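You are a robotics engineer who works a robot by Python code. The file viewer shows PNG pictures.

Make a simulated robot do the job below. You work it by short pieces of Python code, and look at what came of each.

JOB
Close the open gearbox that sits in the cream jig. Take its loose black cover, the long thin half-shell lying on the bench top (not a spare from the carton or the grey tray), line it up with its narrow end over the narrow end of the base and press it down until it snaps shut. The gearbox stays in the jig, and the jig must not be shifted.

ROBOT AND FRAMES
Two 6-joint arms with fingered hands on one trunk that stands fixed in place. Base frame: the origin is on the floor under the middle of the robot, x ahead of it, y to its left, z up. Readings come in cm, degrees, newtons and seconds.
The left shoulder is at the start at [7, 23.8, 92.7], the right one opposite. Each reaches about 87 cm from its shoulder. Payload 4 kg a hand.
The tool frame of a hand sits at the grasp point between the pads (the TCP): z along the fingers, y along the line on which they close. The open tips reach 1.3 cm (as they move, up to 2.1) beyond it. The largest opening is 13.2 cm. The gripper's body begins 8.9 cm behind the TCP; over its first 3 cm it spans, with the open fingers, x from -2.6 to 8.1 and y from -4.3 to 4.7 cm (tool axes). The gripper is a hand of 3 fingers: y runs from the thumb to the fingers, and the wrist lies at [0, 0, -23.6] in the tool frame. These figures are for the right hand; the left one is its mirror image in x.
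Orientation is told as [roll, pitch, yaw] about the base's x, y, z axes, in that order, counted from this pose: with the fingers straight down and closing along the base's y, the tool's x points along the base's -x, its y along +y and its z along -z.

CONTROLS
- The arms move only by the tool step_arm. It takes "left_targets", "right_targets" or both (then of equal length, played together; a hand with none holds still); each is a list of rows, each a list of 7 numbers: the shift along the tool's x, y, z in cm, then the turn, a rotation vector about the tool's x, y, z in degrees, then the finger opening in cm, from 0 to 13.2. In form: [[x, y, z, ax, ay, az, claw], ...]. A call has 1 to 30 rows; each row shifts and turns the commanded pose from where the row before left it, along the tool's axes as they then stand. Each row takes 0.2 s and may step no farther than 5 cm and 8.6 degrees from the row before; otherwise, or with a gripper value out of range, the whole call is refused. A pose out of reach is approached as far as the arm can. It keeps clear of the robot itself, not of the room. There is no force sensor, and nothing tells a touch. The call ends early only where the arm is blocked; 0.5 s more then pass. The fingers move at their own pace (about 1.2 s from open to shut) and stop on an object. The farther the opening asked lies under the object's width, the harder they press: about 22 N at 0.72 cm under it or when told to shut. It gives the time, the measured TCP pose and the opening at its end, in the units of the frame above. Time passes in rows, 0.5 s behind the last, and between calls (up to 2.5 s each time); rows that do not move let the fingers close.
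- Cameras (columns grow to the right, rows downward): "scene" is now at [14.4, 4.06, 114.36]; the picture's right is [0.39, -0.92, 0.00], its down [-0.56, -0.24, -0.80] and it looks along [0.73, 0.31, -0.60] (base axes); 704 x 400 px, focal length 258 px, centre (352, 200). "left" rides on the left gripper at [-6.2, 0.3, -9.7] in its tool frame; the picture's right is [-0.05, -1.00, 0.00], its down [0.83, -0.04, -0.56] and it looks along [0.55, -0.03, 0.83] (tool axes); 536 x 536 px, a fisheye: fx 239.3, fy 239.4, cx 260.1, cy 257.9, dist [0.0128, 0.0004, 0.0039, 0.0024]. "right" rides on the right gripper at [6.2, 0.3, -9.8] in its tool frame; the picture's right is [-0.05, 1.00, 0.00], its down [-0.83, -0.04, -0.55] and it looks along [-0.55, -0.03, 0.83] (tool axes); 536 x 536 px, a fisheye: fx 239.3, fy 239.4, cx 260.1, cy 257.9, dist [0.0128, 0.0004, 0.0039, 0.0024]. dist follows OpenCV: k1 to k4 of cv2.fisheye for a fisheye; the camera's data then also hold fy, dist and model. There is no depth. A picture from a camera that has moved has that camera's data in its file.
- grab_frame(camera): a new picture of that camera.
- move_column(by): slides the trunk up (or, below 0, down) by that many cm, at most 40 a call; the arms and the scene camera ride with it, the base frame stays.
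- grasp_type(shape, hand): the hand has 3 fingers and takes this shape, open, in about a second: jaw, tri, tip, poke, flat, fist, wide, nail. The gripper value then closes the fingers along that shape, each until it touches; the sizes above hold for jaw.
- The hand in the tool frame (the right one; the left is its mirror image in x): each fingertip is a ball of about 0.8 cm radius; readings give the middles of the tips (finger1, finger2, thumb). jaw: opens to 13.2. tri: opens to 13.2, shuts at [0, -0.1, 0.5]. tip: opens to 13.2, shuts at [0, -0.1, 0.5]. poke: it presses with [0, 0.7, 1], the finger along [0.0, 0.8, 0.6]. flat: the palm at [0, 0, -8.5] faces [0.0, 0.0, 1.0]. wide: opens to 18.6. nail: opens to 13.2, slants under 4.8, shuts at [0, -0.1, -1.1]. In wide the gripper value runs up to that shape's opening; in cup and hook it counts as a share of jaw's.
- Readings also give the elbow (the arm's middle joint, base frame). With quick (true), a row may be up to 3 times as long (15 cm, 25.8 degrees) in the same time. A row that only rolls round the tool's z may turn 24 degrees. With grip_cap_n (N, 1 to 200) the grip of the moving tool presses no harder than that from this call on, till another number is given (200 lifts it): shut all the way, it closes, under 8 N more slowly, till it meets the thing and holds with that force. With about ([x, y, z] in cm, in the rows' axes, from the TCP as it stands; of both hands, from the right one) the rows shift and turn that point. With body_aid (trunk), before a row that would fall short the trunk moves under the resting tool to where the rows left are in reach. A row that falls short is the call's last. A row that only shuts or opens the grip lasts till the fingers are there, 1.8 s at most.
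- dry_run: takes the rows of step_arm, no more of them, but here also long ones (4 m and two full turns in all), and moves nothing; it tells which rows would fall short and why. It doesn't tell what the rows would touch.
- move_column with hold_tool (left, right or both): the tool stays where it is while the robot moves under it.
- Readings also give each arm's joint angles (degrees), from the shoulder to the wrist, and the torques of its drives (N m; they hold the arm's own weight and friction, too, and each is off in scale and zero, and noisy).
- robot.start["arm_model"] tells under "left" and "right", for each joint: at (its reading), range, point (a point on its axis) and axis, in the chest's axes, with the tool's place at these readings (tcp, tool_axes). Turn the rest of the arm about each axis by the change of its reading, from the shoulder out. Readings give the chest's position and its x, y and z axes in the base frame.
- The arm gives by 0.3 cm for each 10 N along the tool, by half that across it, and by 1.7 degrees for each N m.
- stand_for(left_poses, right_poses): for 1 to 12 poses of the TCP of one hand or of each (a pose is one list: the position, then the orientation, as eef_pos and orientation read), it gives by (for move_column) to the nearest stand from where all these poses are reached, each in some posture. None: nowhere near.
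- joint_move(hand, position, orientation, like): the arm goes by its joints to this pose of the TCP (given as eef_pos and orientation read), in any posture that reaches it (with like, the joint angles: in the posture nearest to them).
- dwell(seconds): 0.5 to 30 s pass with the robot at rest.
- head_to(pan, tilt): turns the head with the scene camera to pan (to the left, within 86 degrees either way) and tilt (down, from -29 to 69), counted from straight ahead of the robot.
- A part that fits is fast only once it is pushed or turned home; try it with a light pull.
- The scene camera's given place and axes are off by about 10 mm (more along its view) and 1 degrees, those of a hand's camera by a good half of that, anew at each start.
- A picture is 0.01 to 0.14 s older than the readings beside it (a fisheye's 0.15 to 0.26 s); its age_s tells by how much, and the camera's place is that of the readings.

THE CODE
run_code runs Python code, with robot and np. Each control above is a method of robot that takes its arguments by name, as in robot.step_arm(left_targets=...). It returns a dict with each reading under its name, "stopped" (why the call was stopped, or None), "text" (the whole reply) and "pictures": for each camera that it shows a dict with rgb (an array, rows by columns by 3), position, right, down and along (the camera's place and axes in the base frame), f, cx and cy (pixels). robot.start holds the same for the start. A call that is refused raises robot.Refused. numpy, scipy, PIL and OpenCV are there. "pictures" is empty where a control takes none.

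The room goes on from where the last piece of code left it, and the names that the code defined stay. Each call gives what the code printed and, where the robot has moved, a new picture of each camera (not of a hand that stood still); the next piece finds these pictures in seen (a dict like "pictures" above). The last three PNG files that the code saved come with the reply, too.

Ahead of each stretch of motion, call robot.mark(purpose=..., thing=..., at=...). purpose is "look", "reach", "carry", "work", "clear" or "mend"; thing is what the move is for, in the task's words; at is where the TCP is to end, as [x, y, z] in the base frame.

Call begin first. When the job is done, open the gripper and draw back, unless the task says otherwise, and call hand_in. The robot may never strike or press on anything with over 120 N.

Request:
begin()

```text
The code runs in /workdir/runs/start0.
time: 0.0
left_eef_pos: [36.17, 53.14, 93.47]
left_orientation: [0.0, 0.0, 0.0]
left_opening: 13.17
left_shape: jaw
left_fingertips: [[-1.26, 7.36, 0.53], [1.16, 7.35, 0.55], [-0.03, -7.46, 0.47]]
left_joint angles: [16.5, 118.1, 0.0, 93.6, -61.1, 104.6, -86.7]
left_joint torques: [5.79, 12.65, 0.91, -2.15, -0.01, -0.03, 0.14]
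left_elbow: [5.66, 52.23, 107.96]
right_eef_pos: [62.16, 1.03, 90.34]
right_orientation: [0.0, 0.0, 0.0]
right_opening: 13.19
right_shape: jaw
right_fingertips: [[1.25, 7.38, 0.48], [-1.18, 7.41, 0.49], [0.0, -7.46, 0.37]]
right_joint angles: [105.1, -22.7, 0.0, 11.5, 6.4, -115.3, -65.2]
right_joint torques: [22.19, 1.69, -0.1, 5.84, -0.19, 0.03, -0.16]
right_elbow: [34.57, -11.32, 103.36]
trunk travel left (down, up): [-37.2, 56.8]
chest position: [0.17, 0.11, 92.59]
chest axes: [[1.0, 0.0, -0.0025], [0.0, 1.0, -0.0018], [0.0025, 0.0018, 1.0]]
head pan, tilt: [22.9, 37.0]
at 0 s; pictures: scene, right, left
```

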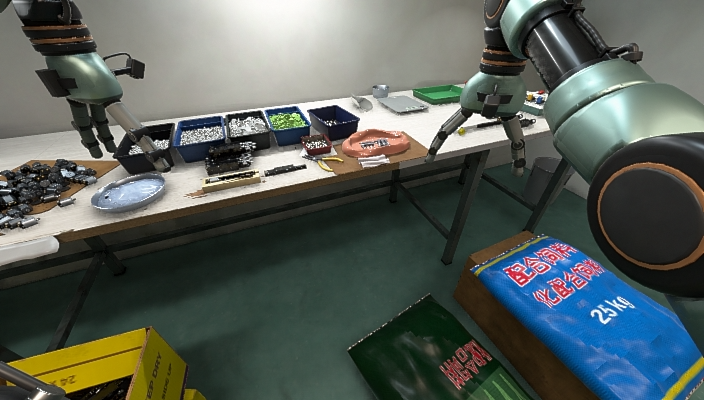

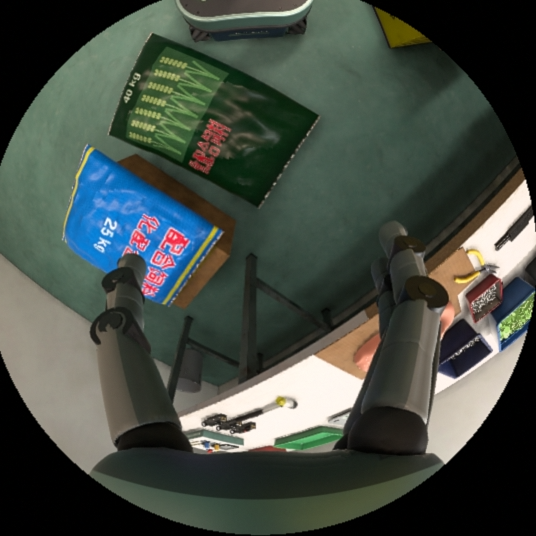

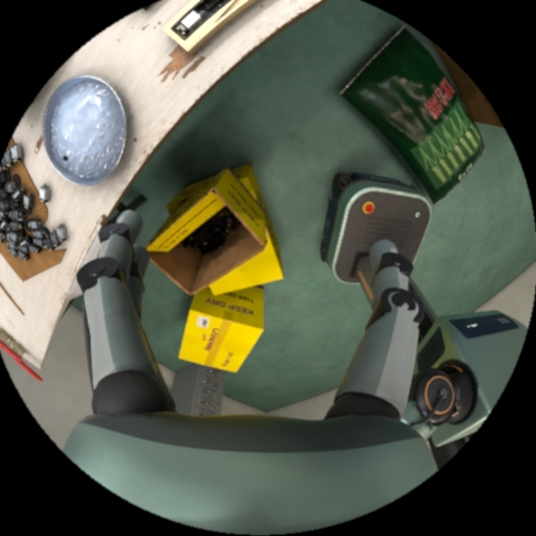

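```python
from PIL import Image
import cv2, os
print(robot.start.keys())
for k,p in robot.start['pictures'].items():
    print(k,{a:(b if a!='rgb' else b.shape) for a,b in p.items()})
print(robot.start['arm_model'])
def crop(p,x0,y0,x1,y1,s,name):
    im=Image.fromarray(p['rgb'] if isinstance(p,dict) else p).crop((x0,y0,x1,y1)).resize(((x1-x0)*s,(y1-y0)*s),Image.LANCZOS); im.save(name); return im
P0=robot.start['pictures']
crop(P0['scene'],170,125,330,215,7,'a.png')
crop(P0['left'],130,0,300,90,6,'b.png')
crop(P0['right'],440,170,536,330,6,'c.png')
print(os.listdir('.'))
```

```text
dict_keys(['stopped', 'text', 'time', 'left_eef_pos', 'left_orientation', 'left_opening', 'left_shape', 'left_fingertips', 'left_joint angles', 'left_joint torques', 'left_elbow', 'right_eef_pos', 'right_orientation', 'right_opening', 'right_shape', 'right_fingertips', 'right_joint angles', 'right_joint torques', 'right_elbow', 'trunk travel left (down, up)', 'chest position', 'chest axes', 'head pan, tilt', 'pictures', 'arm_model'])
scene {'position': array([ 14.4 ,   4.06, 114.36]), 'right': array([ 3.899e-01, -9.209e-01,  7.000e-04]), 'down': array([-0.5567, -0.2363, -0.7964]), 'along': array([ 0.7336,  0.3102, -0.6047]), 'f': 258.4, 'cx': 352.0, 'cy': 200.0, 'age_s': 0.099, 'rgb': (400, 704, 3)}
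right {'position': array([55.99,  1.42, 99.97]), 'right': array([ 0.0515,  0.9987, -0.0013]), 'down': array([ 0.8314, -0.0422,  0.5541]), 'along': array([ 0.5534, -0.0296, -0.8324]), 'f': 239.3, 'cx': 260.1, 'cy': 257.9, 'fy': 239.4, 'dist': array([0.0128, 0.0004, 0.0039, 0.0024]), 'model': 'fisheye', 'age_s': 0.214, 'rgb': (536, 536, 3)}
left {'position': array([ 42.32,  53.43, 103.35]), 'right': array([ 5.060e-02, -9.987e-01,  7.000e-04]), 'down': array([-0.83  , -0.0417,  0.5563]), 'along': array([-0.5555, -0.0287, -0.8311]), 'f': 239.3, 'cx': 260.1, 'cy': 257.9, 'fy': 239.4, 'dist': array([0.0128, 0.0004, 0.0039, 0.0024]), 'model': 'fisheye', 'age_s': 0.2, 'rgb': (536, 536, 3)}
{'left': {'at': [16.47, 118.06, 0.0, 93.59, -61.13, 104.64, -86.74], 'range': [[-66.0, 170.0], [-23.0, 147.0], [0.0, 0.0], [2.0, 144.0], [-164.0, 164.0], [-115.0, 115.0], [-172.0, 172.0]], 'point': [[6.77, 16.62, 0.09], [6.77, 23.6, 0.1], [5.48, 32.08, 4.45], [5.33, 51.86, 15.46], [14.84, 53.93, 19.46], [35.54, 52.74, 24.97], [35.56, 52.75, 19.47]], 'axis': [[0.0, -1.0, -0.0018], [0.9583, -0.0005, 0.2858], [0.0, 0.0, 0.0], [0.2522, 0.472, -0.8448], [-0.9648, 0.0557, -0.2569], [0.0568, 0.9984, 0.0032], [-0.0045, -0.0029, 1.0]], 'slides': [False, False, False, False, False, False, False], 'tcp': [35.65, 52.8, 1.33], 'tool_axes': [[-1.0, -0.0001, -0.0045], [-0.0001, 1.0, 0.0029], [0.0045, 0.0029, -1.0]]}, 'right': {'at': [105.13, -22.74, 0.0, 11.52, 6.44, -115.26, -65.21], 'range': [[-66.0, 170.0], [-23.0, 147.0], [0.0, 0.0], [2.0, 144.0], [-164.0, 164.0], [-115.0, 115.0], [-172.0, 172.0]], 'point': [[6.77, -16.95, 0.03], [6.77, -23.93, 0.02], [15.32, -20.22, 2.36], [34.5, -11.56, 10.71], [44.07, -7.51, 12.39], [61.64, 0.6, 21.64], [61.67, 0.61, 16.14]], 'axis': [[0.0, -1.0, -0.0018], [0.2635, 0.0017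, -0.9647], [0.0, 0.0, 0.0], [0.3729, -0.9225, 0.1002], [0.8191, 0.378, 0.4315], [0.4194, -0.9078, -0.001], [0.0043, 0.0031, -1.0]], 'slides': [False, False, False, False, False, False, False], 'tcp': [61.75, 0.67, -1.99], 'tool_axes': [[-1.0, -0.0001, -0.0043], [-0.0001, 1.0, 0.0031], [0.0043, 0.0031, -1.0]]}}
['now.json', '.link', '.new', 'a.png', '.mark', 'c.png', '.shown', 'printed.txt', 'pics', 'b.png']
at 0 s; pictures: a.png, b.png, c.png
```

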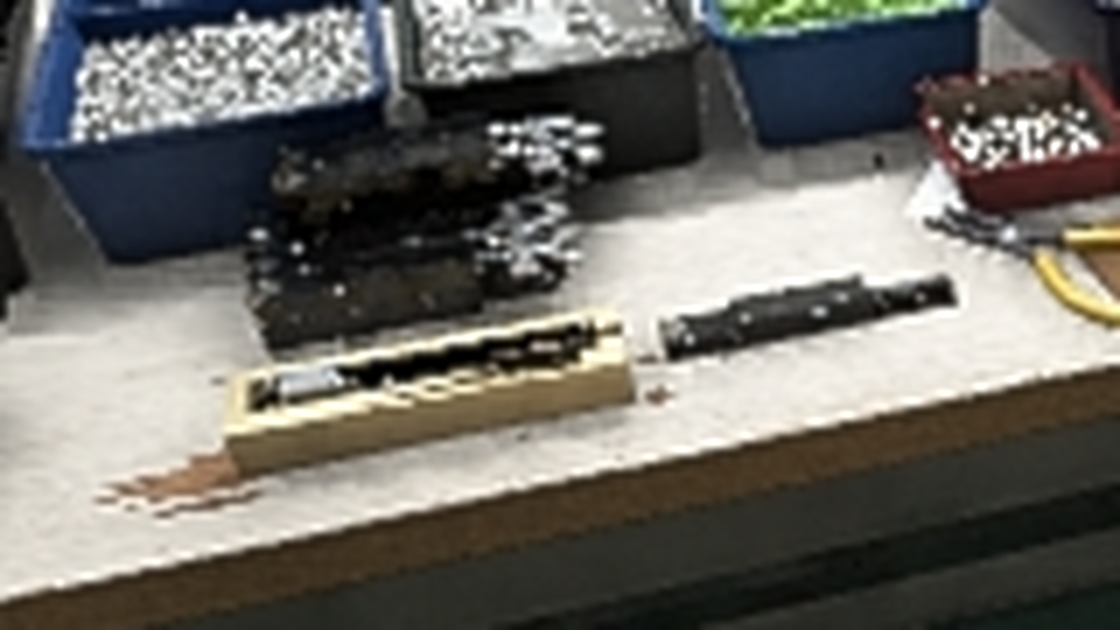

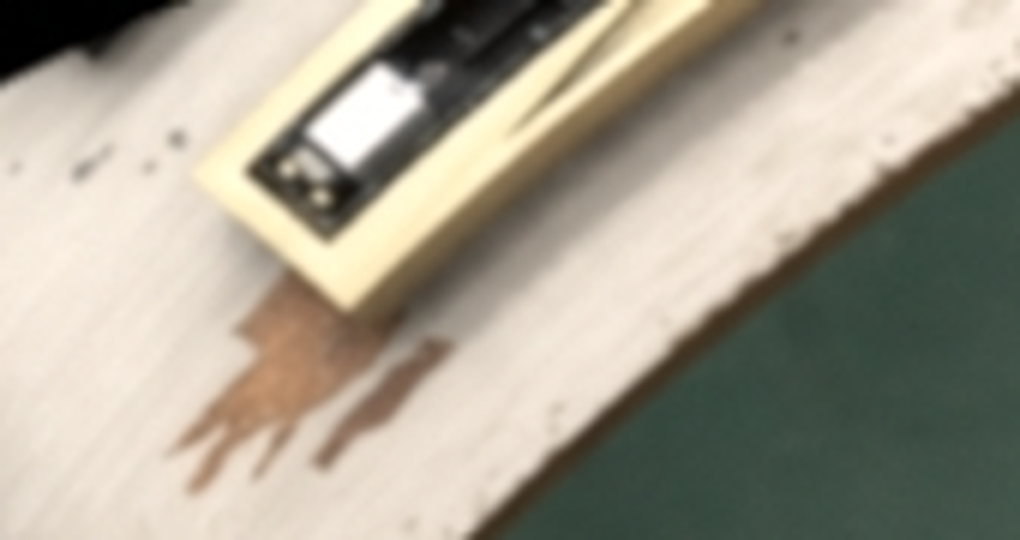

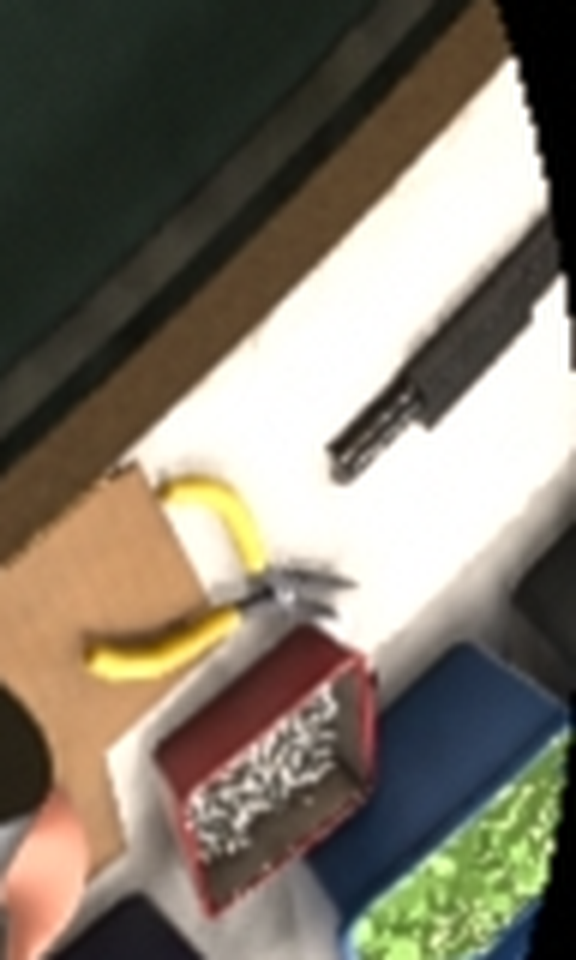

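```python
from scipy.spatial.transform import Rotation as Rot
def ray(p,u,v):
    if p.get('model')=='fisheye':
        x=(u-p['cx'])/p['f']; y=(v-p['cy'])/p['fy']; td=np.hypot(x,y); k=p['dist']; t=td
        for _ in range(20):
            t=t-(t*(1+k[0]*t**2+k[1]*t**4+k[2]*t**6+k[3]*t**8)-td)/(1+3*k[0]*t**2+5*k[1]*t**4+7*k[2]*t**6+9*k[3]*t**8)
        d=np.array([x/td*np.sin(t),y/td*np.sin(t),np.cos(t)])
    else:
        d=np.array([(u-p['cx'])/p['f'],(v-p['cy'])/p['f'],1.]); d/=np.linalg.norm(d)
    return np.array(p['position']), d[0]*p['right']+d[1]*p['down']+d[2]*p['along']
def proj(p,X):
    X=np.atleast_2d(X)-p['position']; c=np.stack([X@p['right'],X@p['down'],X@p['along']],1)
    if p.get('model')=='fisheye':
        r=np.hypot(c[:,0],c[:,1]); t=np.arctan2(r,c[:,2]); k=p['dist']
        td=t*(1+k[0]*t**2+k[1]*t**4+k[2]*t**6+k[3]*t**8)
        return np.stack([p['cx']+p['f']*td*c[:,0]/r,p['cy']+p['fy']*td*c[:,1]/r],1)
    return np.stack([p['cx']+p['f']*c[:,0]/c[:,2],p['cy']+p['f']*c[:,1]/c[:,2]],1)
def onz(p,u,v,z):
    o,d=ray(p,u,v); return o+d*(z-o[2])/d[2]
def tri(*obs):
    A=np.zeros((3,3));b=np.zeros(3);R=[]
    for p,u,v in obs:
        o,d=ray(p,u,v); M=np.eye(3)-np.outer(d,d); A+=M;b+=M@o;R.append((o,M))
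    X=np.linalg.solve(A,b); return X.round(2),[round(float(np.linalg.norm(M@(X-o))),2) for o,M in R]
np.set_printoptions(suppress=True,precision=2,linewidth=160)
S,L,Rr=P0['scene'],P0['left'],P0['right']
def cp(x0,y0,s,u,v): return (x0+u/s-0.5,y0+v/s-0.5)
print('jig near-left top',tri((S,*cp(170,125,7,227,437)),(L,*cp(130,0,6,350,310))))
print('jig far-left top',tri((S,*cp(170,125,7,226,378)),(L,*cp(130,0,6,192,177))))
print('stain tip',tri((S,*cp(170,125,7,97,497)),(L,*cp(130,0,6,172,450))))
print('cover narrow end',tri((S,*cp(170,125,7,955,290)),(Rr,*cp(440,170,6,337,467))))
print('cover step',tri((S,*cp(170,125,7,860,277)),(Rr,*cp(440,170,6,428,428))))
print('pliers tip',tri((S,*cp(170,125,7,928,222)),(Rr,*cp(440,170,6,357,583))))
```

```text
jig near-left top (array([49.88, 61.18, 76.73]), [0.17, 0.17])
jig far-left top (array([52.78, 64.2 , 76.88]), [0.07, 0.07])
stain tip (array([47.61, 65.64, 74.45]), [0.29, 0.29])
cover narrow end (array([73.42, 44.48, 74.  ]), [0.32, 0.32])
cover step (array([71.77, 48.24, 74.59]), [0.41, 0.41])
pliers tip (array([77.94, 48.64, 74.31]), [0.34, 0.34])
at 0 s; pictures: none, as the robot has not moved
```

```python
def ortho(p,z,c,ang,w,h,ppc,name=None,grid=1):
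    # view with right axis at angle ang (deg, base frame), up axis = ang+90
    a=np.radians(ang); ex=np.array([np.cos(a),np.sin(a),0]); ey=np.array([-np.sin(a),np.cos(a),0])
    W,H=int(w*ppc),int(h*ppc)
    uu,vv=np.meshgrid((np.arange(W)+.5-W/2)/ppc,-(np.arange(H)+.5-H/2)/ppc)
    X=np.array([c[0],c[1],z])+uu[...,None]*ex+vv[...,None]*ey
    m=proj(p,X.reshape(-1,3)).reshape(H,W,2).astype(np.float32)
    im=cv2.remap(p['rgb'],m[...,0],m[...,1],cv2.INTER_CUBIC)
    if grid:
        for i in range(-int(w/2),int(w/2)+1,grid):
            x=int(W/2+i*ppc); cv2.line(im,(x,0),(x,8),(255,0,0),1); cv2.putText(im,str(i),(x-6,22),0,0.4,(255,0,0),1)
        for i in range(-int(h/2),int(h/2)+1,grid):
            y=int(H/2-i*ppc); cv2.line(im,(0,y),(8,y),(255,0,0),1); cv2.putText(im,str(i),(10,y+4),0,0.4,(255,0,0),1)
    if name: Image.fromarray(im).save(name)
    return im
ortho(S,74.3,(62,54),-45,60,36,18,'a.png',2)
ortho(L,74.3,(62,54),-45,60,36,18,'b.png',2)
ortho(Rr,74.3,(62,54),-45,60,36,18,'c.png',2)
for n,(u,v) in dict(edgeL=(0,603),edgeR=(1120,368),covL=(665,358),covR=(957,303),jigBL=(238,476),jigBR=(634,402)).items(): print(n,onz(S,*cp(170,125,7,u,v),74.3))
for n,(u,v) in dict(jigTL=(227,437),jigTR=(630,360),jigFL=(226,378),jigFR=(615,308)).items(): print(n,onz(S,*cp(170,125,7,u,v),76.8))
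```

```text
edgeL [41.73 63.77 74.3 ]
edgeR [70.58 34.91 74.3 ]
covL [63.85 52.77 74.3 ]
covR [72.56 43.91 74.3 ]
jigBL [50.58 62.31 74.3 ]
jigBR [60.63 51.79 74.3 ]
jigTL [50.   61.05 76.8 ]
jigTR [60.11 50.9  76.8 ]
jigFL [52.97 64.37 76.8 ]
jigFR [63.11 54.08 76.8 ]
at 0 s; pictures: a.png, b.png, c.png
```

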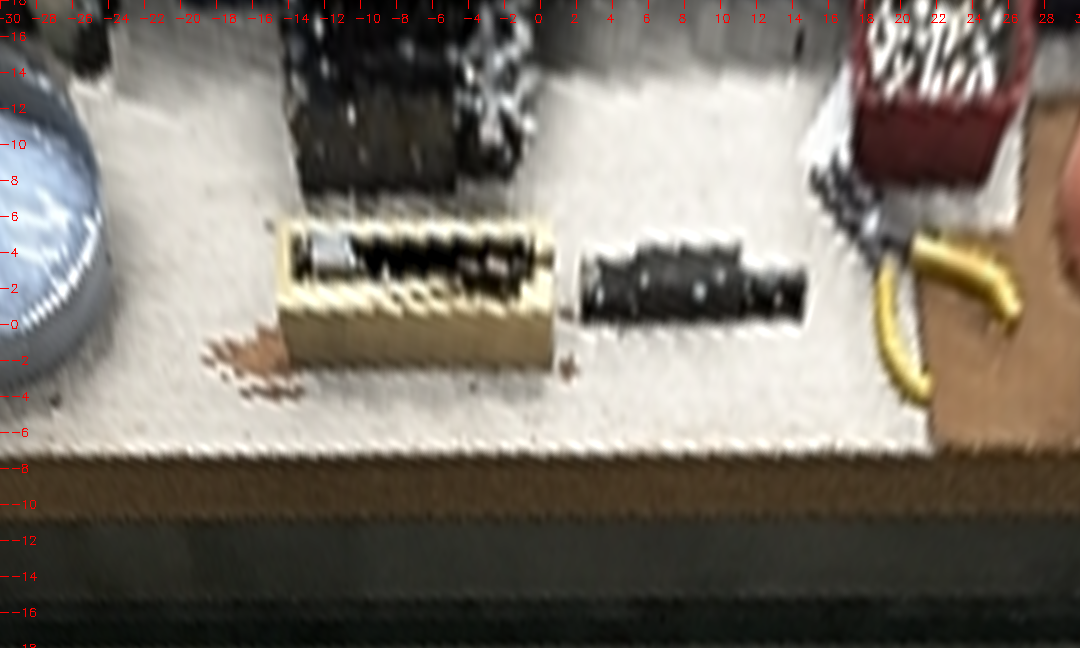

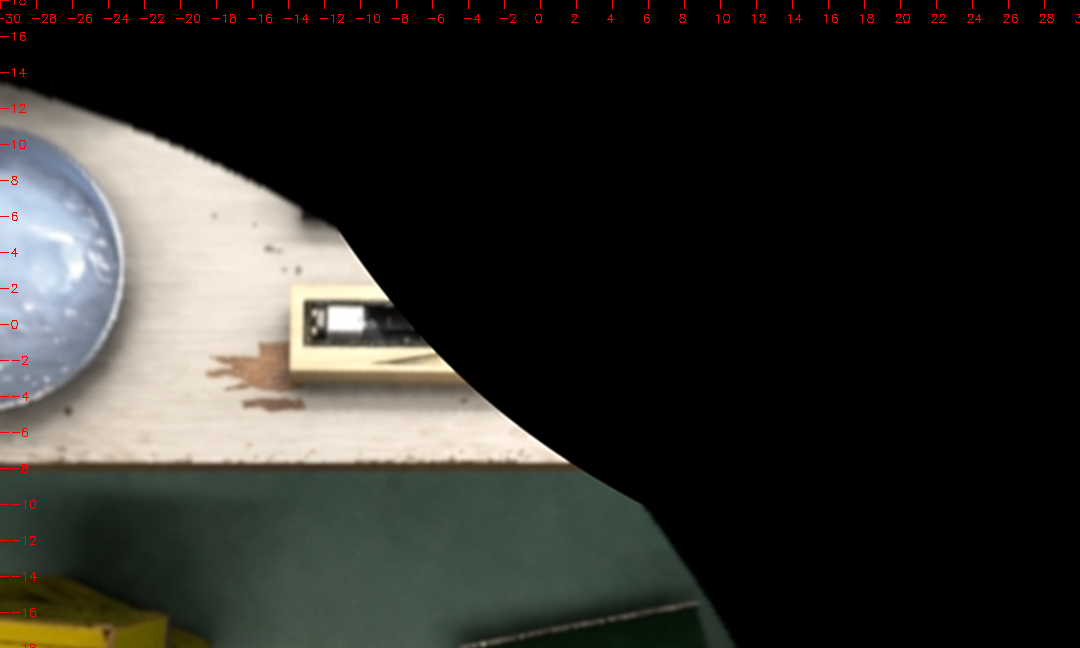

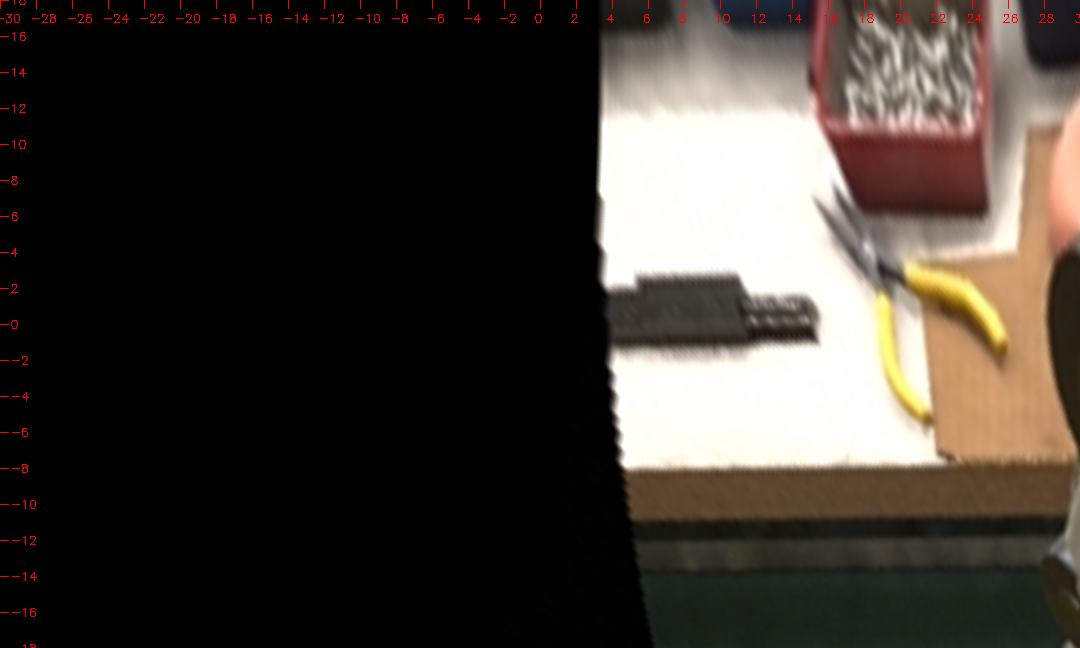

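```python
from scipy.spatial.transform import Slerp
R0=np.diag([-1.,1,-1])
def Rof(o): return Rot.from_euler('xyz',o,degrees=True).as_matrix()@R0
def Oof(R): return Rot.from_matrix(R@R0.T).as_euler('xyz',degrees=True)
EU=np.array([1,-1,0])/np.sqrt(2); EV=np.array([1,1,0])/np.sqrt(2); ORG=np.array([62.,54,0]); EZ=np.array([0,0,1.])
def W(u,v,z): return ORG+u*EU+v*EV+z*EZ
def B(X): X=np.array(X)-ORG; return np.array([X@EU,X@EV,X[...,2]]).T
cmd=dict(p=np.array(robot.start['left_eef_pos']),R=Rof(robot.start['left_orientation']),g=13.2)
def rows_from(poses,st=None):
    st=st or cmd; p,R=st['p'],st['R']; rows=[]
    for q,Q,g in poses:
        rows.append([*(R.T@(q-p)),*Rot.from_matrix(R.T@Q).as_rotvec(degrees=True),float(g)]); p,R=q,Q
    return [[float(x) for x in r] for r in rows]
def ease(n):
    t=np.arange(1,n+1)/n; return 0.65*(0.5-0.5*np.cos(np.pi*t))+0.35*t
def path(ctrl,o,g,n,s=None):
    # Bezier through control points from the commanded pose, turning and gripping on the way
    pts=[cmd['p']]+[np.array(c,float) for c in ctrl]
    def bz(t):
        q=list(pts)
        while len(q)>1: q=[(1-t)*a+t*b for a,b in zip(q[:-1],q[1:])]
        return q[0]
    ts=np.linspace(0,1,200); C=np.array([bz(t) for t in ts]); Ls=np.r_[0,np.cumsum(np.linalg.norm(np.diff(C,axis=0),axis=1))]+ts*1e-9
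    sl=Slerp([0,1],Rot.from_matrix([cmd['R'],Rof(o) if np.ndim(o)==1 else o]))
    out=[]
    for e in (ease(n) if s is None else s):
        e=min(e,1.)
        out.append((bz(np.interp(e*Ls[-1],Ls,ts)),sl(e).as_matrix(),cmd['g']+(g-cmd['g'])*e))
    return out
LOG=[]
def show(r):
    print('t',r['time'],'stopped',r['stopped'],'| uvz',B(r['left_eef_pos']),'cmd',B(cmd['p']),'ori',r['left_orientation'],'open',r['left_opening'])
    print('  tips',r['left_fingertips'],'q',r['left_joint angles'],'tau',r['left_joint torques'])
def go(poses,**kw):
    r=robot.step_arm(left_targets=rows_from(poses),**kw)
    cmd['p'],cmd['R'],cmd['g']=poses[-1]
    show(r); LOG.append(r); return r
ps=path([W(-12,-4,90),W(-4,-0.3,83.5)],[0,0,-45],6.5,10)
print(np.array(rows_from(ps)))
ps2=ps+[(W(8.5,0.5,80),Rof([0,0,-45]),5),(W(8.5,0.5,75.7),Rof([0,0,-45]),5),(W(-6.5,0,78),Rof([0,0,-45]),5)]
print(robot.dry_run(left_targets=rows_from(ps2))['text'])
print(robot.stand_for(left_poses=[[*W(8.5,.5,75.7),0,0,-45],[*W(-6.5,0,83),0,0,-45]])['text'])
```

```text
[[-1.17  0.52  0.29  0.    0.    2.29 12.86]
 [-1.85  0.85  0.49  0.    0.    3.65 12.32]
 [-2.39  1.18  0.72  0.    0.    4.81 11.6 ]
 [-2.73  1.46  0.97  0.    0.    5.65 10.76]
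 [-2.85  1.63  1.21  0.    0.    6.09  9.85]
 [-2.76  1.62  1.41  0.    0.    6.09  8.94]
 [-2.49  1.44  1.5   0.    0.    5.65  8.1 ]
 [-2.08  1.12  1.43  0.    0.    4.81  7.38]
 [-1.56  0.77  1.17  0.    0.    3.65  6.84]
 [-0.97  0.45  0.77  0.    0.    2.29  6.5 ]]
left hand would fall short: row 10, 11, 12, 13 (row 10: joint 2 at its end (1 is at the shoulder); short by 0.8 cm and 1.0 degrees; another posture of the arm reaches the last pose; with body_aid the robot looks for a place from which the rows are in reach)
left fingertips at the last pose, as now bent (base frame): [[63.3, 62.9, 77.7], [61.6, 64.6, 77.7], [52.0, 53.2, 77.8]]
by: None
at 0 s; pictures: scene
```

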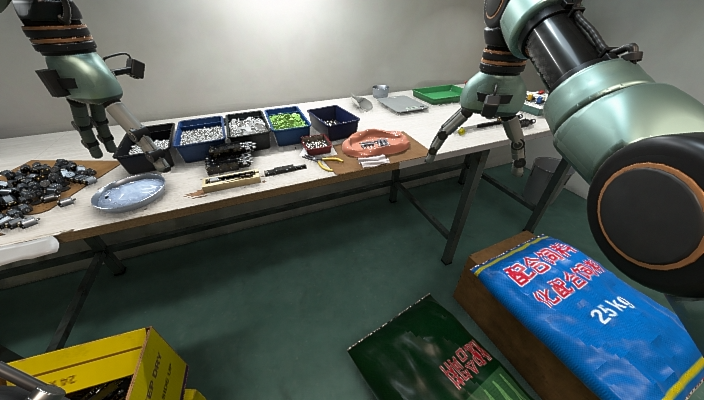

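```python
from scipy.optimize import least_squares
AM=robot.start['arm_model']['left']
CH=np.array(robot.start['chest position']); CA=np.array(robot.start['chest axes']).T
def fk(q,ch=None,full=False):
    ch=CH if ch is None else ch
    R=np.eye(3);t=np.zeros(3);pts=[]
    for i in range(7):
        a=np.array(AM['axis'][i]);p=np.array(AM['point'][i]); pts.append(ch+CA@(R@p+t))
        if np.linalg.norm(a)<.5: continue
        Ri=Rot.from_rotvec(a/np.linalg.norm(a)*np.radians(q[i]-AM['at'][i])).as_matrix()
        t=t+R@(p-Ri@p); R=R@Ri
    P=ch+CA@(R@np.array(AM['tcp'])+t); Q=CA@R@np.array(AM['tool_axes']).T
    return (P,Q,np.array(pts)) if full else (P,Q)
print(fk(AM['at'],full=True))
idx=[0,1,3,4,5,6]; RG=np.array(AM['range'])[idx]
def ik(p,R,q0,ch=None):
    def f(x):
        q=np.zeros(7);q[idx]=x;P,Q=fk(q,ch); return np.r_[P-p,Rot.from_matrix(Q@R.T).as_rotvec(degrees=True)*0.5]
    s=least_squares(f,np.clip(np.array(q0,float)[idx],RG[:,0]+.01,RG[:,1]-.01),bounds=(RG[:,0],RG[:,1])); q=np.zeros(7);q[idx]=s.x
    return q,np.linalg.norm(s.fun)
pts=fk(AM['at'],full=True)[2]
print('upper',np.linalg.norm(pts[3]-pts[1]),'fore',np.linalg.norm(pts[5]-pts[3]))
def Rb(a,b,yaw=0):
    # a: fingers lean toward +v (deg), b: fingers lean toward +u (deg)
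    return Rot.from_rotvec(EZ*yaw,degrees=True).as_matrix()@Rot.from_rotvec(EU*a,degrees=True).as_matrix()@Rot.from_rotvec(-EV*b,degrees=True).as_matrix()@Rof([0,0,-45])
print(Rb(10,0)[:,2]@EV,Rb(0,10)[:,2]@EU)
for a,b in [(0,0),(0,15),(0,30),(5,10),(5,20),(8,0),(10,0),(10,10),(15,0),(15,15)]:
    for nm,p in (('cov',W(8.5,.5,75.7)),('jig',W(-6.5,0,78))):
        q,e=ik(p,Rb(a,b),[90,25,0,20,0,-90,0],CH+[0,0,4]); print(a,b,nm,q,round(e,2))
```

```text
(array([35.82, 52.91, 93.74]), array([[-1., -0.,  0.],
       [-0.,  1.,  0.],
       [-0.,  0., -1.]]), array([[  6.94,  16.73,  92.63],
       [  6.94,  23.71,  92.63],
       [  5.66,  32.2 ,  96.97],
       [  5.54,  52.  , 107.94],
       [ 15.06,  54.08, 111.92],
       [ 35.77,  52.89, 117.38],
       [ 35.78,  52.9 , 111.88]]))
upper 32.19682085603683 fore 31.683835059449944
0.1736481776669303 0.1736481776669303
0 0 cov [ 86.8   21.93   0.    10.76   1.21 -95.47  23.26] 1.81
0 0 jig [  70.54   37.23    0.     41.25   12.86 -115.     14.88] 0.08
0 15 cov [ 85.92  27.01   0.    10.76  16.1  -92.08  19.44] 0.13
0 15 jig [  63.9    44.73    0.     47.12   36.08 -112.29   19.23] 0.0
0 30 cov [ 69.06  33.56   0.    34.79  40.73 -96.43  22.62] 0.0
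0 30 jig [  56.48   51.75    0.     48.86   58.93 -105.34   21.13] 0.0
5 10 cov [ 74.87  25.58   0.    31.82  14.27 -99.49  23.64] 0.0
5 10 jig [  59.14   44.3     0.     56.3    33.23 -112.57   21.64] 0.0
5 20 cov [ 67.76  30.18   0.    41.54  28.87 -99.19  24.83] 0.0
5 20 jig [  54.44   49.72    0.     57.73   49.02 -107.41   23.71] 0.0
8 0 cov [ 77.86  21.29   0.    27.4    1.1  -98.76  24.66] 0.0
8 0 jig [  59.65   39.77    0.     58.84   19.29 -115.     20.31] 0.06
10 0 cov [  73.77   21.37    0.     34.95    1.69 -100.67   25.31] 0.0
10 0 jig [  57.36   40.43    0.     62.42   20.48 -114.56   21.65] 0.0
10 10 cov [  67.06   26.05    0.     45.82   15.76 -101.29   25.97] 0.0
10 10 jig [  53.09   46.49    0.     64.87   36.99 -110.04   25.04] 0.0
15 0 cov [  66.81   21.43    0.     47.51    1.77 -102.2    26.72] 0.0
15 0 jig [  52.12   42.09    0.     70.14   22.86 -112.56   24.84] 0.0
15 15 cov [ 58.9   28.99   0.    58.4   23.18 -99.3   28.23] 0.0
15 15 jig [  44.7    52.3     0.     72.73   48.31 -102.56   29.23] 0.0
at 0 s; pictures: none, as the robot has not moved
```

```python
for dz in (0,4,8,12):
  for a,b in [(0,20),(3,12),(3,16),(5,8),(7,0)]:
    s=''
    for nm,p in (('look',W(-2,0,84)),('covUp',W(7.5,.5,80)),('cov',W(7.5,.5,75.5)),('jigUp',W(-7.5,0,80)),('jig',W(-7.5,0,77.8))):
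        q,e=ik(p,Rb(a,b),[70,35,0,40,20,-100,20],CH+[0,0,dz]); s+=f' | {nm} el{q[3]:.0f} q5 {q[4]:.0f} q6 {q[5]:.0f} e{e:.1f}'
    print(dz,a,b,s)
for q1 in ([60,44,0,50,36,-110,21],[60,44,0,50,-144,110,-159]):
    print(q1)
    for t in np.linspace(0,1,7):
        P,Q,pts=fk((1-t)*np.array(AM['at'])+t*np.array(q1),CH+[0,0,8],True); print('  ',B(P),Q[:,2],pts[3])
```

```text
0 0 20  | look el34 q5 26 q6 -115 e0.3 | covUp el12 q5 18 q6 -98 e0.0 | cov el25 q5 24 q6 -101 e0.0 | jigUp el42 q5 36 q6 -115 e0.5 | jig el46 q5 41 q6 -114 e0.0
0 3 12  | look el34 q5 15 q6 -115 e0.7 | covUp el17 q5 10 q6 -101 e0.0 | cov el27 q5 15 q6 -102 e0.0 | jigUp el42 q5 25 q6 -115 e1.3 | jig el49 q5 31 q6 -115 e0.6
0 3 16  | look el37 q5 22 q6 -115 e0.7 | covUp el27 q5 17 q6 -104 e0.0 | cov el33 q5 21 q6 -103 e0.0 | jigUp el48 q5 34 q6 -115 e0.9 | jig el52 q5 38 q6 -115 e0.0
0 5 8  | look el35 q5 10 q6 -115 e0.9 | covUp el22 q5 6 q6 -103 e0.0 | cov el30 q5 10 q6 -103 e0.0 | jigUp el44 q5 20 q6 -115 e1.6 | jig el51 q5 26 q6 -115 e1.0
0 7 0  | look el34 q5 0 q6 -115 e1.0 | covUp el11 q5 -5 q6 -99 e0.1 | cov el24 q5 -0 q6 -101 e0.0 | jigUp el42 q5 8 q6 -115 e1.9 | jig el49 q5 13 q6 -115 e1.5
4 0 20  | look el42 q5 33 q6 -114 e0.0 | covUp el25 q5 24 q6 -101 e0.0 | cov el28 q5 27 q6 -98 e0.0 | jigUp el47 q5 43 q6 -113 e0.0 | jig el48 q5 45 q6 -110 e0.0
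4 3 12  | look el43 q5 22 q6 -115 e0.3 | covUp el27 q5 15 q6 -102 e0.0 | cov el30 q5 17 q6 -100 e0.0 | jigUp el52 q5 34 q6 -115 e0.0 | jig el53 q5 36 q6 -112 e0.0
4 3 16  | look el47 q5 30 q6 -115 e0.0 | covUp el32 q5 21 q6 -103 e0.0 | cov el35 q5 23 q6 -100 e0.0 | jigUp el53 q5 40 q6 -113 e0.0 | jig el54 q5 42 q6 -111 e0.0
4 5 8  | look el44 q5 17 q6 -115 e0.6 | covUp el29 q5 10 q6 -103 e0.0 | cov el33 q5 13 q6 -101 e0.0 | jigUp el55 q5 29 q6 -115 e0.2 | jig el56 q5 32 q6 -113 e0.0
4 7 0  | look el43 q5 6 q6 -115 e0.9 | covUp el23 q5 -1 q6 -101 e0.0 | cov el28 q5 2 q6 -100 e0.0 | jigUp el53 q5 17 q6 -115 e1.0 | jig el58 q5 20 q6 -115 e0.2
8 0 20  | look el45 q5 37 q6 -111 e0.0 | covUp el28 q5 27 q6 -99 e0.0 | cov el27 q5 28 q6 -94 e0.0 | jigUp el49 q5 46 q6 -108 e0.0 | jig el49 q5 48 q6 -106 e0.0
8 3 12  | look el49 q5 27 q6 -113 e0.0 | covUp el30 q5 17 q6 -100 e0.0 | cov el30 q5 19 q6 -96 e0.0 | jigUp el54 q5 37 q6 -110 e0.0 | jig el54 q5 39 q6 -108 e0.0
8 3 16  | look el50 q5 34 q6 -112 e0.0 | covUp el35 q5 23 q6 -100 e0.0 | cov el35 q5 25 q6 -96 e0.0 | jigUp el54 q5 44 q6 -109 e0.0 | jig el55 q5 45 q6 -106 e0.0
8 5 8  | look el51 q5 23 q6 -114 e0.0 | covUp el32 q5 12 q6 -101 e0.0 | cov el33 q5 14 q6 -97 e0.0 | jigUp el57 q5 33 q6 -111 e0.0 | jig el57 q5 34 q6 -109 e0.0
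8 7 0  | look el51 q5 11 q6 -115 e0.1 | covUp el28 q5 2 q6 -100 e0.0 | cov el28 q5 3 q6 -96 e0.0 | jigUp el59 q5 22 q6 -114 e0.0 | jig el59 q5 23 q6 -111 e0.0
12 0 20  | look el46 q5 40 q6 -107 e0.0 | covUp el27 q5 28 q6 -95 e0.0 | cov el23 q5 29 q6 -89 e0.0 | jigUp el49 q5 49 q6 -104 e0.0 | jig el48 q5 49 q6 -101 e0.0
12 3 12  | look el50 q5 30 q6 -109 e0.0 | covUp el30 q5 19 q6 -97 e0.0 | cov el27 q5 20 q6 -91 e0.0 | jigUp el54 q5 40 q6 -106 e0.0 | jig el54 q5 41 q6 -103 e0.0
12 3 16  | look el52 q5 37 q6 -108 e0.0 | covUp el35 q5 25 q6 -97 e0.0 | cov el32 q5 26 q6 -91 e0.0 | jigUp el54 q5 46 q6 -104 e0.0 | jig el54 q5 47 q6 -101 e0.0
12 5 8  | look el53 q5 25 q6 -110 e0.0 | covUp el33 q5 14 q6 -97 e0.0 | cov el30 q5 15 q6 -92 e0.0 | jigUp el57 q5 35 q6 -107 e0.0 | jig el57 q5 36 q6 -104 e0.0
12 7 0  | look el53 q5 14 q6 -112 e0.0 | covUp el28 q5 3 q6 -97 e0.0 | cov el25 q5 4 q6 -91 e0.0 | jigUp el59 q5 24 q6 -109 e0.0 | jig el58 q5 25 q6 -107 e0.0
[60, 44, 0, 50, 36, -110, 21]
   [-17.74 -19.28 101.74] [ 0.  0. -1.] [  5.54  52.   115.94]
   [ -4.58 -11.45 109.99] [ 0.69 -0.43 -0.58] [  6.19  54.57 109.79]
   [ -6.64  -1.48 125.32] [ 0.93 -0.29  0.23] [  8.54  55.71 103.79]
   [-21.09  10.39 127.8 ] [0.76 0.35 0.54] [12.39 55.38 98.56]
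   [-29.78  18.51 111.25] [0.57 0.82 0.06] [17.35 53.58 94.6 ]
   [-21.8   15.38  89.52] [ 0.46  0.58 -0.68] [22.89 50.4  92.26]
   [-5.88  0.09 79.85] [ 0.18 -0.15 -0.97] [28.41 45.98 91.69]
[60, 44, 0, 50, -144, 110, -159]
   [-17.74 -19.28 101.74] [ 0.  0. -1.] [  5.54  52.   115.94]
   [-20.66 -13.21 100.28] [ 0.16 -0.   -0.99] [  6.19  54.57 109.79]
   [-22.42  -8.    97.07] [ 0.26 -0.02 -0.97] [  8.54  55.71 103.79]
   [-22.1   -3.84  92.49] [ 0.31 -0.04 -0.95] [12.39 55.38 98.56]
   [-19.11  -0.95  87.4 ] [ 0.3  -0.08 -0.95] [17.35 53.58 94.6 ]
   [-13.49   0.42  82.87] [ 0.26 -0.12 -0.96] [22.89 50.4  92.26]
   [-5.87  0.08 79.85] [ 0.18 -0.15 -0.97] [28.41 45.98 91.69]
at 0 s; pictures: none, as the robot has not moved
```

```python
def onv(p,u,v,vv):
    o,d=ray(p,u,v); return B(o+d*((W(0,vv,0)-o)@EV)/(d@EV))
for vv in (6,9,12): print('stack top if v=',vv,onv(S,*cp(170,125,7,300,148),vv),onv(S,*cp(170,125,7,560,118),vv))
RG_=Rb(3,16); pl=W(-6,-0.5,85.5)
q,e=ik(pl,RG_,[60,44,0,50,-144,110,-159],CH+[0,0,8]); print(q,e,Oof(RG_))
for t in np.linspace(0,1,7):
    P,Q,pts=fk((1-t)*np.array(AM['at'])+t*q,CH+[0,0,8],True); print('  ',B(P),B(P+Q@[0,7.4,1.3]))
robot.mark(purpose='reach',thing='loose black cover',at=[float(x) for x in pl])
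r=robot.move_column(by=8); print(r['text'])
r=robot.joint_move(hand='left',position=[float(x) for x in pl],orientation=[float(x) for x in Oof(RG_)],like=[float(x) for x in q]); print(r['text'])
cmd.update(p=pl,R=RG_,g=13.2); LOG.append(r)
```

```text
stack top if v= 6 [-9.24  6.   83.38] [ 0.41  6.   83.  ]
stack top if v= 9 [-9.67  9.   82.14] [ 0.36  9.   81.75]
stack top if v= 12 [-10.11  12.    80.9 ] [ 0.31 12.   80.49]
[  63.59   45.76    0.     54.12 -141.47  114.92 -157.55] 1.2812611209882366e-12 [  3.12 -15.98 -45.86]
   [-17.74 -19.28 101.74] [-22.97 -14.04 100.44]
   [-20.63 -13.77 100.63] [-25.18  -7.91  99.43]
   [-22.26  -8.99  98.02] [-26.19  -2.67  96.97]
   [-21.81  -5.05  94.33] [-25.04   1.66  93.4 ]
   [-18.8   -2.16  90.4 ] [-21.15   4.92  89.53]
   [-13.33  -0.56  87.18] [-14.49   6.81  86.32]
   [-6.  -0.5 85.5] [-5.64  6.96 84.64]
time: 1.5
left_eef_pos: [36.15, 53.15, 101.53]
left_orientation: [-0.1, 0.1, 0.0]
left_opening: 13.17
left_shape: jaw
left_fingertips: [[-1.26, 7.36, 0.53], [1.16, 7.35, 0.55], [-0.03, -7.46, 0.47]]
left_joint angles: [16.1, 118.6, 0.0, 93.3, -60.6, 104.5, -87.0]
left_joint torques: [5.42, 12.67, 0.89, -2.43, 0.07, -0.07, 0.1]
left_elbow: [5.7, 51.99, 116.31]
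right_eef_pos: [62.16, 1.02, 98.06]
right_orientation: [-0.1, 0.0, 0.0]
right_opening: 13.19
right_shape: jaw
right_fingertips: [[1.25, 7.38, 0.48], [-1.18, 7.41, 0.49], [0.0, -7.46, 0.37]]
right_joint angles: [105.4, -22.8, 0.0, 11.2, 6.5, -115.2, -65.2]
right_joint torques: [22.52, 2.04, -0.14, 5.65, -0.1, 0.09, -0.22]
right_elbow: [34.83, -11.5, 111.12]
trunk travel left (down, up): [-45.2, 48.8]
chest position: [0.4, 0.2, 100.39]
chest axes: [[1.0, 0.0, -0.0028], [0.0, 1.0, -0.0019], [0.0028, 0.0019, 1.0]]
head pan, tilt: [22.9, 37.0]
time: 5.4
left_eef_pos: [57.42, 57.96, 85.32]
left_orientation: [3.0, -15.8, -45.6]
left_opening: 13.17
left_shape: jaw
left_fingertips: [[-1.26, 7.36, 0.53], [1.16, 7.35, 0.55], [-0.03, -7.46, 0.47]]
left_joint angles: [62.6, 46.2, 0.0, 55.7, -140.4, 115.3, -156.5]
left_joint torques: [14.16, 6.76, 0.91, 5.39, 0.26, -0.08, 0.18]
left_elbow: [28.11, 46.8, 93.56]
right_eef_pos: [62.27, 1.08, 98.34]
right_orientation: [-0.1, 0.1, 0.0]
right_opening: 13.19
right_shape: jaw
right_fingertips: [[1.25, 7.38, 0.48], [-1.18, 7.41, 0.49], [0.0, -7.46, 0.37]]
right_joint angles: [105.4, -22.8, 0.0, 10.8, 6.5, -114.8, -65.2]
right_joint torques: [21.83, 1.42, 0.06, 5.78, -0.16, 0.03, -0.14]
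right_elbow: [34.52, -11.27, 111.52]
trunk travel left (down, up): [-45.2, 48.8]
chest position: [0.43, 0.2, 100.67]
chest axes: [[1.0, -0.0001, -0.0034], [0.0001, 1.0, -0.0018], [0.0034, 0.0018, 1.0]]
head pan, tilt: [22.9, 37.0]
at 5 s; pictures: scene, right, left
```

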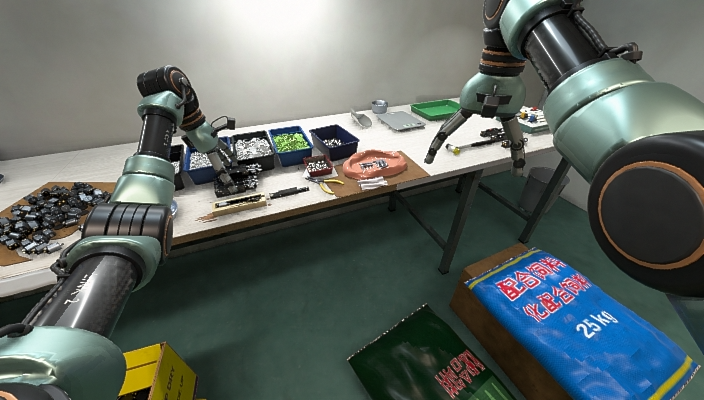

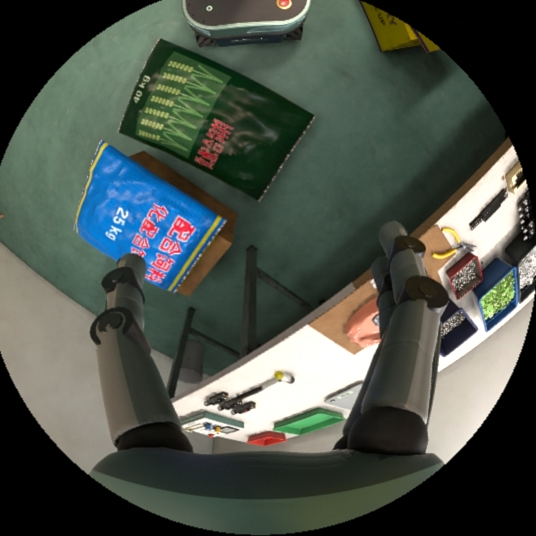

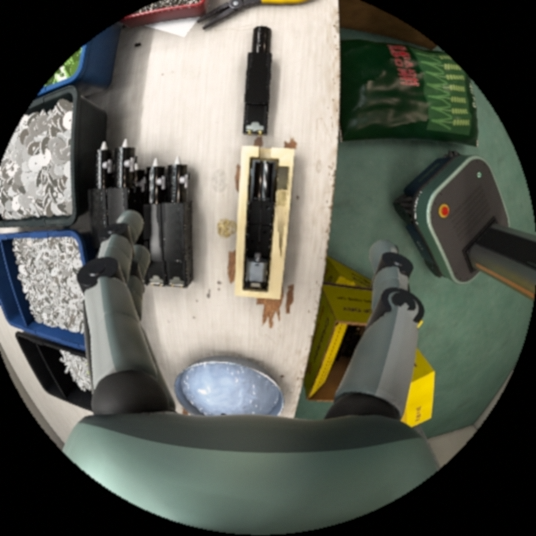

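```python
def grab(cam='left',n=1):
    ps=[robot.grab_frame(camera=cam)['pictures'][cam] for _ in range(n)]
    p=dict(ps[-1]); p['rgb']=np.mean([x['rgb'].astype(float) for x in ps],0).round().astype(np.uint8); return p
def gam(p,g=0.55):
    q=dict(p); q['rgb']=(255*(p['rgb']/255.)**g).astype(np.uint8); return q
L1=grab('left',4); S1=seen['scene']; R1=seen['right']
print({k:v for k,v in L1.items() if k!='rgb'}, B(L1['position']))
def ob(p,z,u,v,w,h,ppc,name=None,grid=1):
    im=ortho(p,z,W(u,v,0),-45,w,h,ppc,None,0); H,Wd=im.shape[:2]
    for i in range(int(np.ceil(u-w/2)),int(u+w/2)+1):
        x=int(Wd/2+(i-u)*ppc); cv2.line(im,(x,0),(x,8),(255,0,0),1); cv2.putText(im,str(i),(x-6,22),0,0.4,(255,0,0),1)
    for i in range(int(np.ceil(v-h/2)),int(v+h/2)+1):
        y=int(H/2-(i-v)*ppc); cv2.line(im,(0,y),(8,y),(255,0,0),1); cv2.putText(im,str(i),(10,y+4),0,0.4,(255,0,0),1)
    if name: Image.fromarray(im).save(name)
    return im
ob(gam(L1),76.8,-6.5,0,18,8,70,'a.png')
ob(gam(L1),75.3,8.5,0,18,8,70,'b.png')
crop(gam(L1),80,130,210,300,6,'c.png')
```

```text
{'position': array([59.72, 55.29, 96.59]), 'right': array([-0.67, -0.74, -0.03]), 'down': array([-0.72,  0.63,  0.3 ]), 'along': array([-0.2 ,  0.23, -0.95]), 'f': 239.3, 'cx': 260.1, 'cy': 257.9, 'fy': 239.4, 'dist': array([0.01, 0.  , 0.  , 0.  ]), 'model': 'fisheye', 'age_s': 0.205} [-2.52 -0.7  96.59]
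at 5 s; pictures: a.png, b.png, c.png
```

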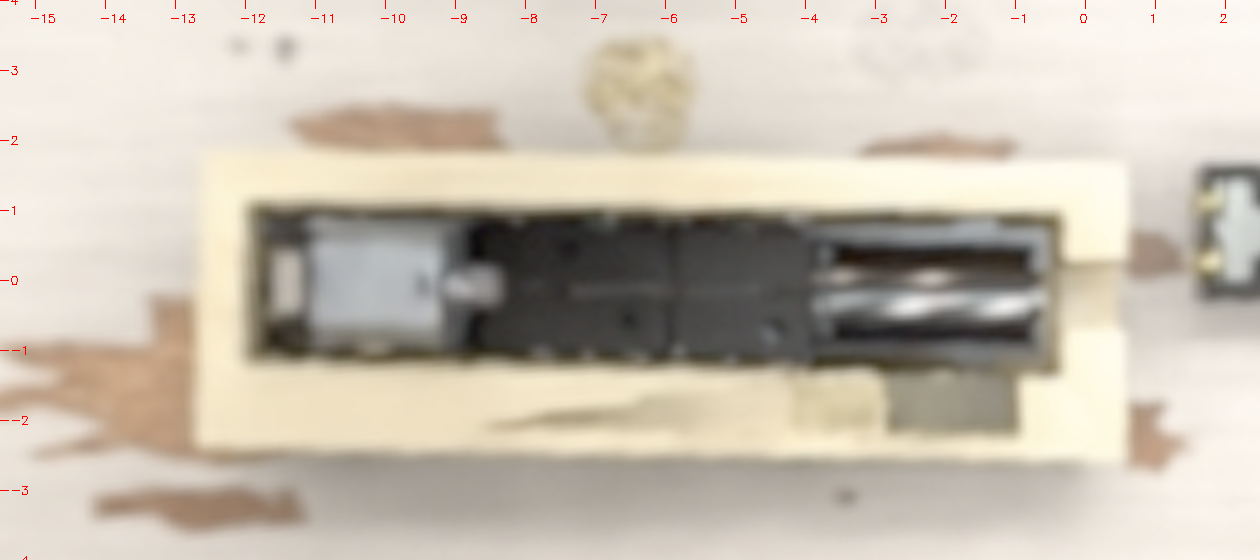

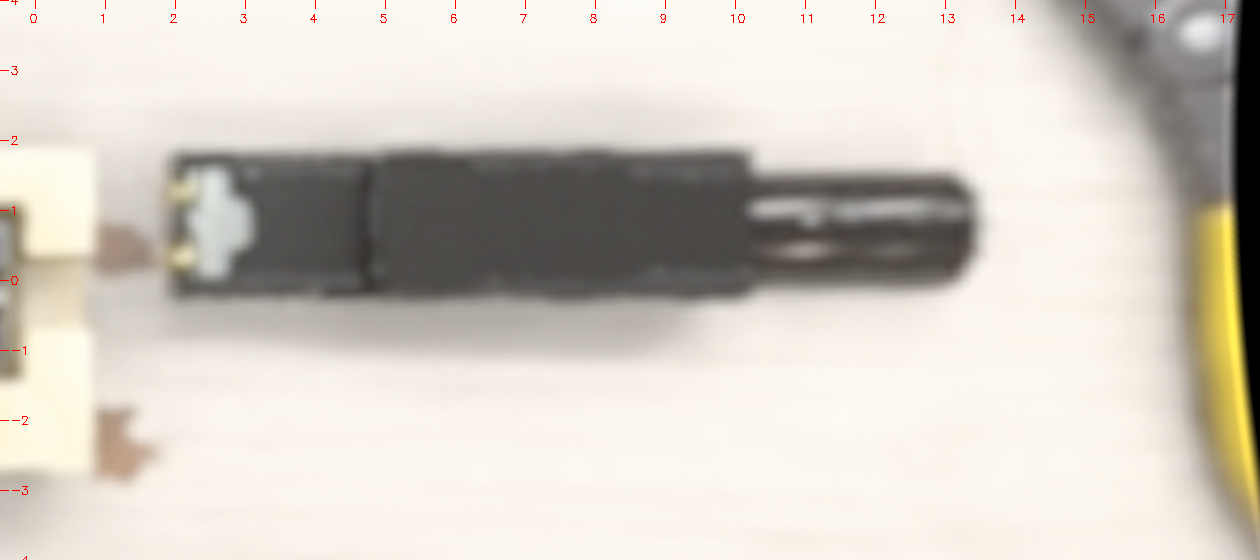

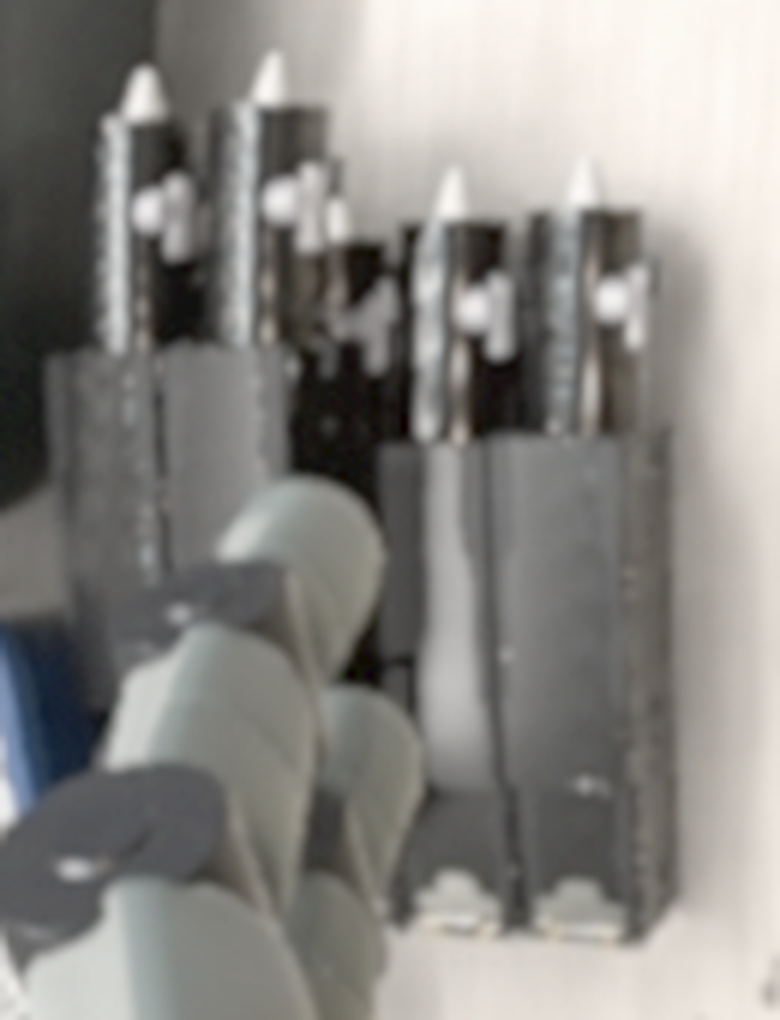

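```python
def opx(p,z,u0,v0,w,h,ppc,x,y):
    return proj(p,W(u0+(x-w*ppc/2)/ppc,v0-(y-h*ppc/2)/ppc,z))[0]
A1=lambda x,y: opx(L1,76.8,-6.5,0,18,8,70,x,y)
B1=lambda x,y: opx(L1,75.3,8.5,0,18,8,70,x,y)
def T(*obs):
    X,e=tri(*obs); return B(X),e
l0=lambda x,y: cp(130,0,6,x,y)
print('spot near',T((L1,*A1(846,497)),(L,*l0(791,38))))
print('spot far1',T((L1,*A1(285,49)),(L,*l0(178,138))))
print('spot far2',T((L1,*A1(239,46)),(L,*l0(150,166))))
print('stain2 end',T((L1,*A1(95,508)),(L,*l0(318,465))))
print('jig NL',T((L1,*A1(194,447)),(L,*l0(350,312))))
print('jig FL',T((L1,*A1(200,150)),(L,*l0(190,177))))
print('pocket NL',T((L1,*A1(246,360)),(L,*l0(328,243))))
print('pocket FL',T((L1,*A1(247,204)),(L,*l0(245,170))))
print('crack tip',T((L1,*A1(487,429)),(L,*l0(505,137))))
R1=grab('right',4); S1=grab('scene',4)
crop(gam(R1,.7),456,160,536,240,12,'a.png')
crop(gam(S1,.7),205,175,325,225,10,'b.png')
crop(gam(Rr,.7),476,190,536,265,12,'c.png')
```

```text
spot near (array([-3.61, -3.61, 72.43]), [0.01, 0.01])
spot far1 (array([-13.41,   4.19,  72.34]), [0.03, 0.03])
spot far2 (array([-14.23,   4.24,  72.3 ]), [0.03, 0.03])
stain2 end (array([-16.67,  -3.82,  72.47]), [0.01, 0.01])
jig NL (array([-13.9 ,  -2.63,  74.42]), [0.06, 0.06])
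jig FL (array([-13.87,   2.14,  74.33]), [0.04, 0.04])
pocket NL (array([-13.15,  -1.21,  74.34]), [0.02, 0.02])
pocket FL (array([-13.09,   1.28,  74.4 ]), [0.03, 0.03])
crack tip (array([-9.34, -2.24, 74.39]), [0.09, 0.09])
at 5 s; pictures: a.png, b.png, c.png
```

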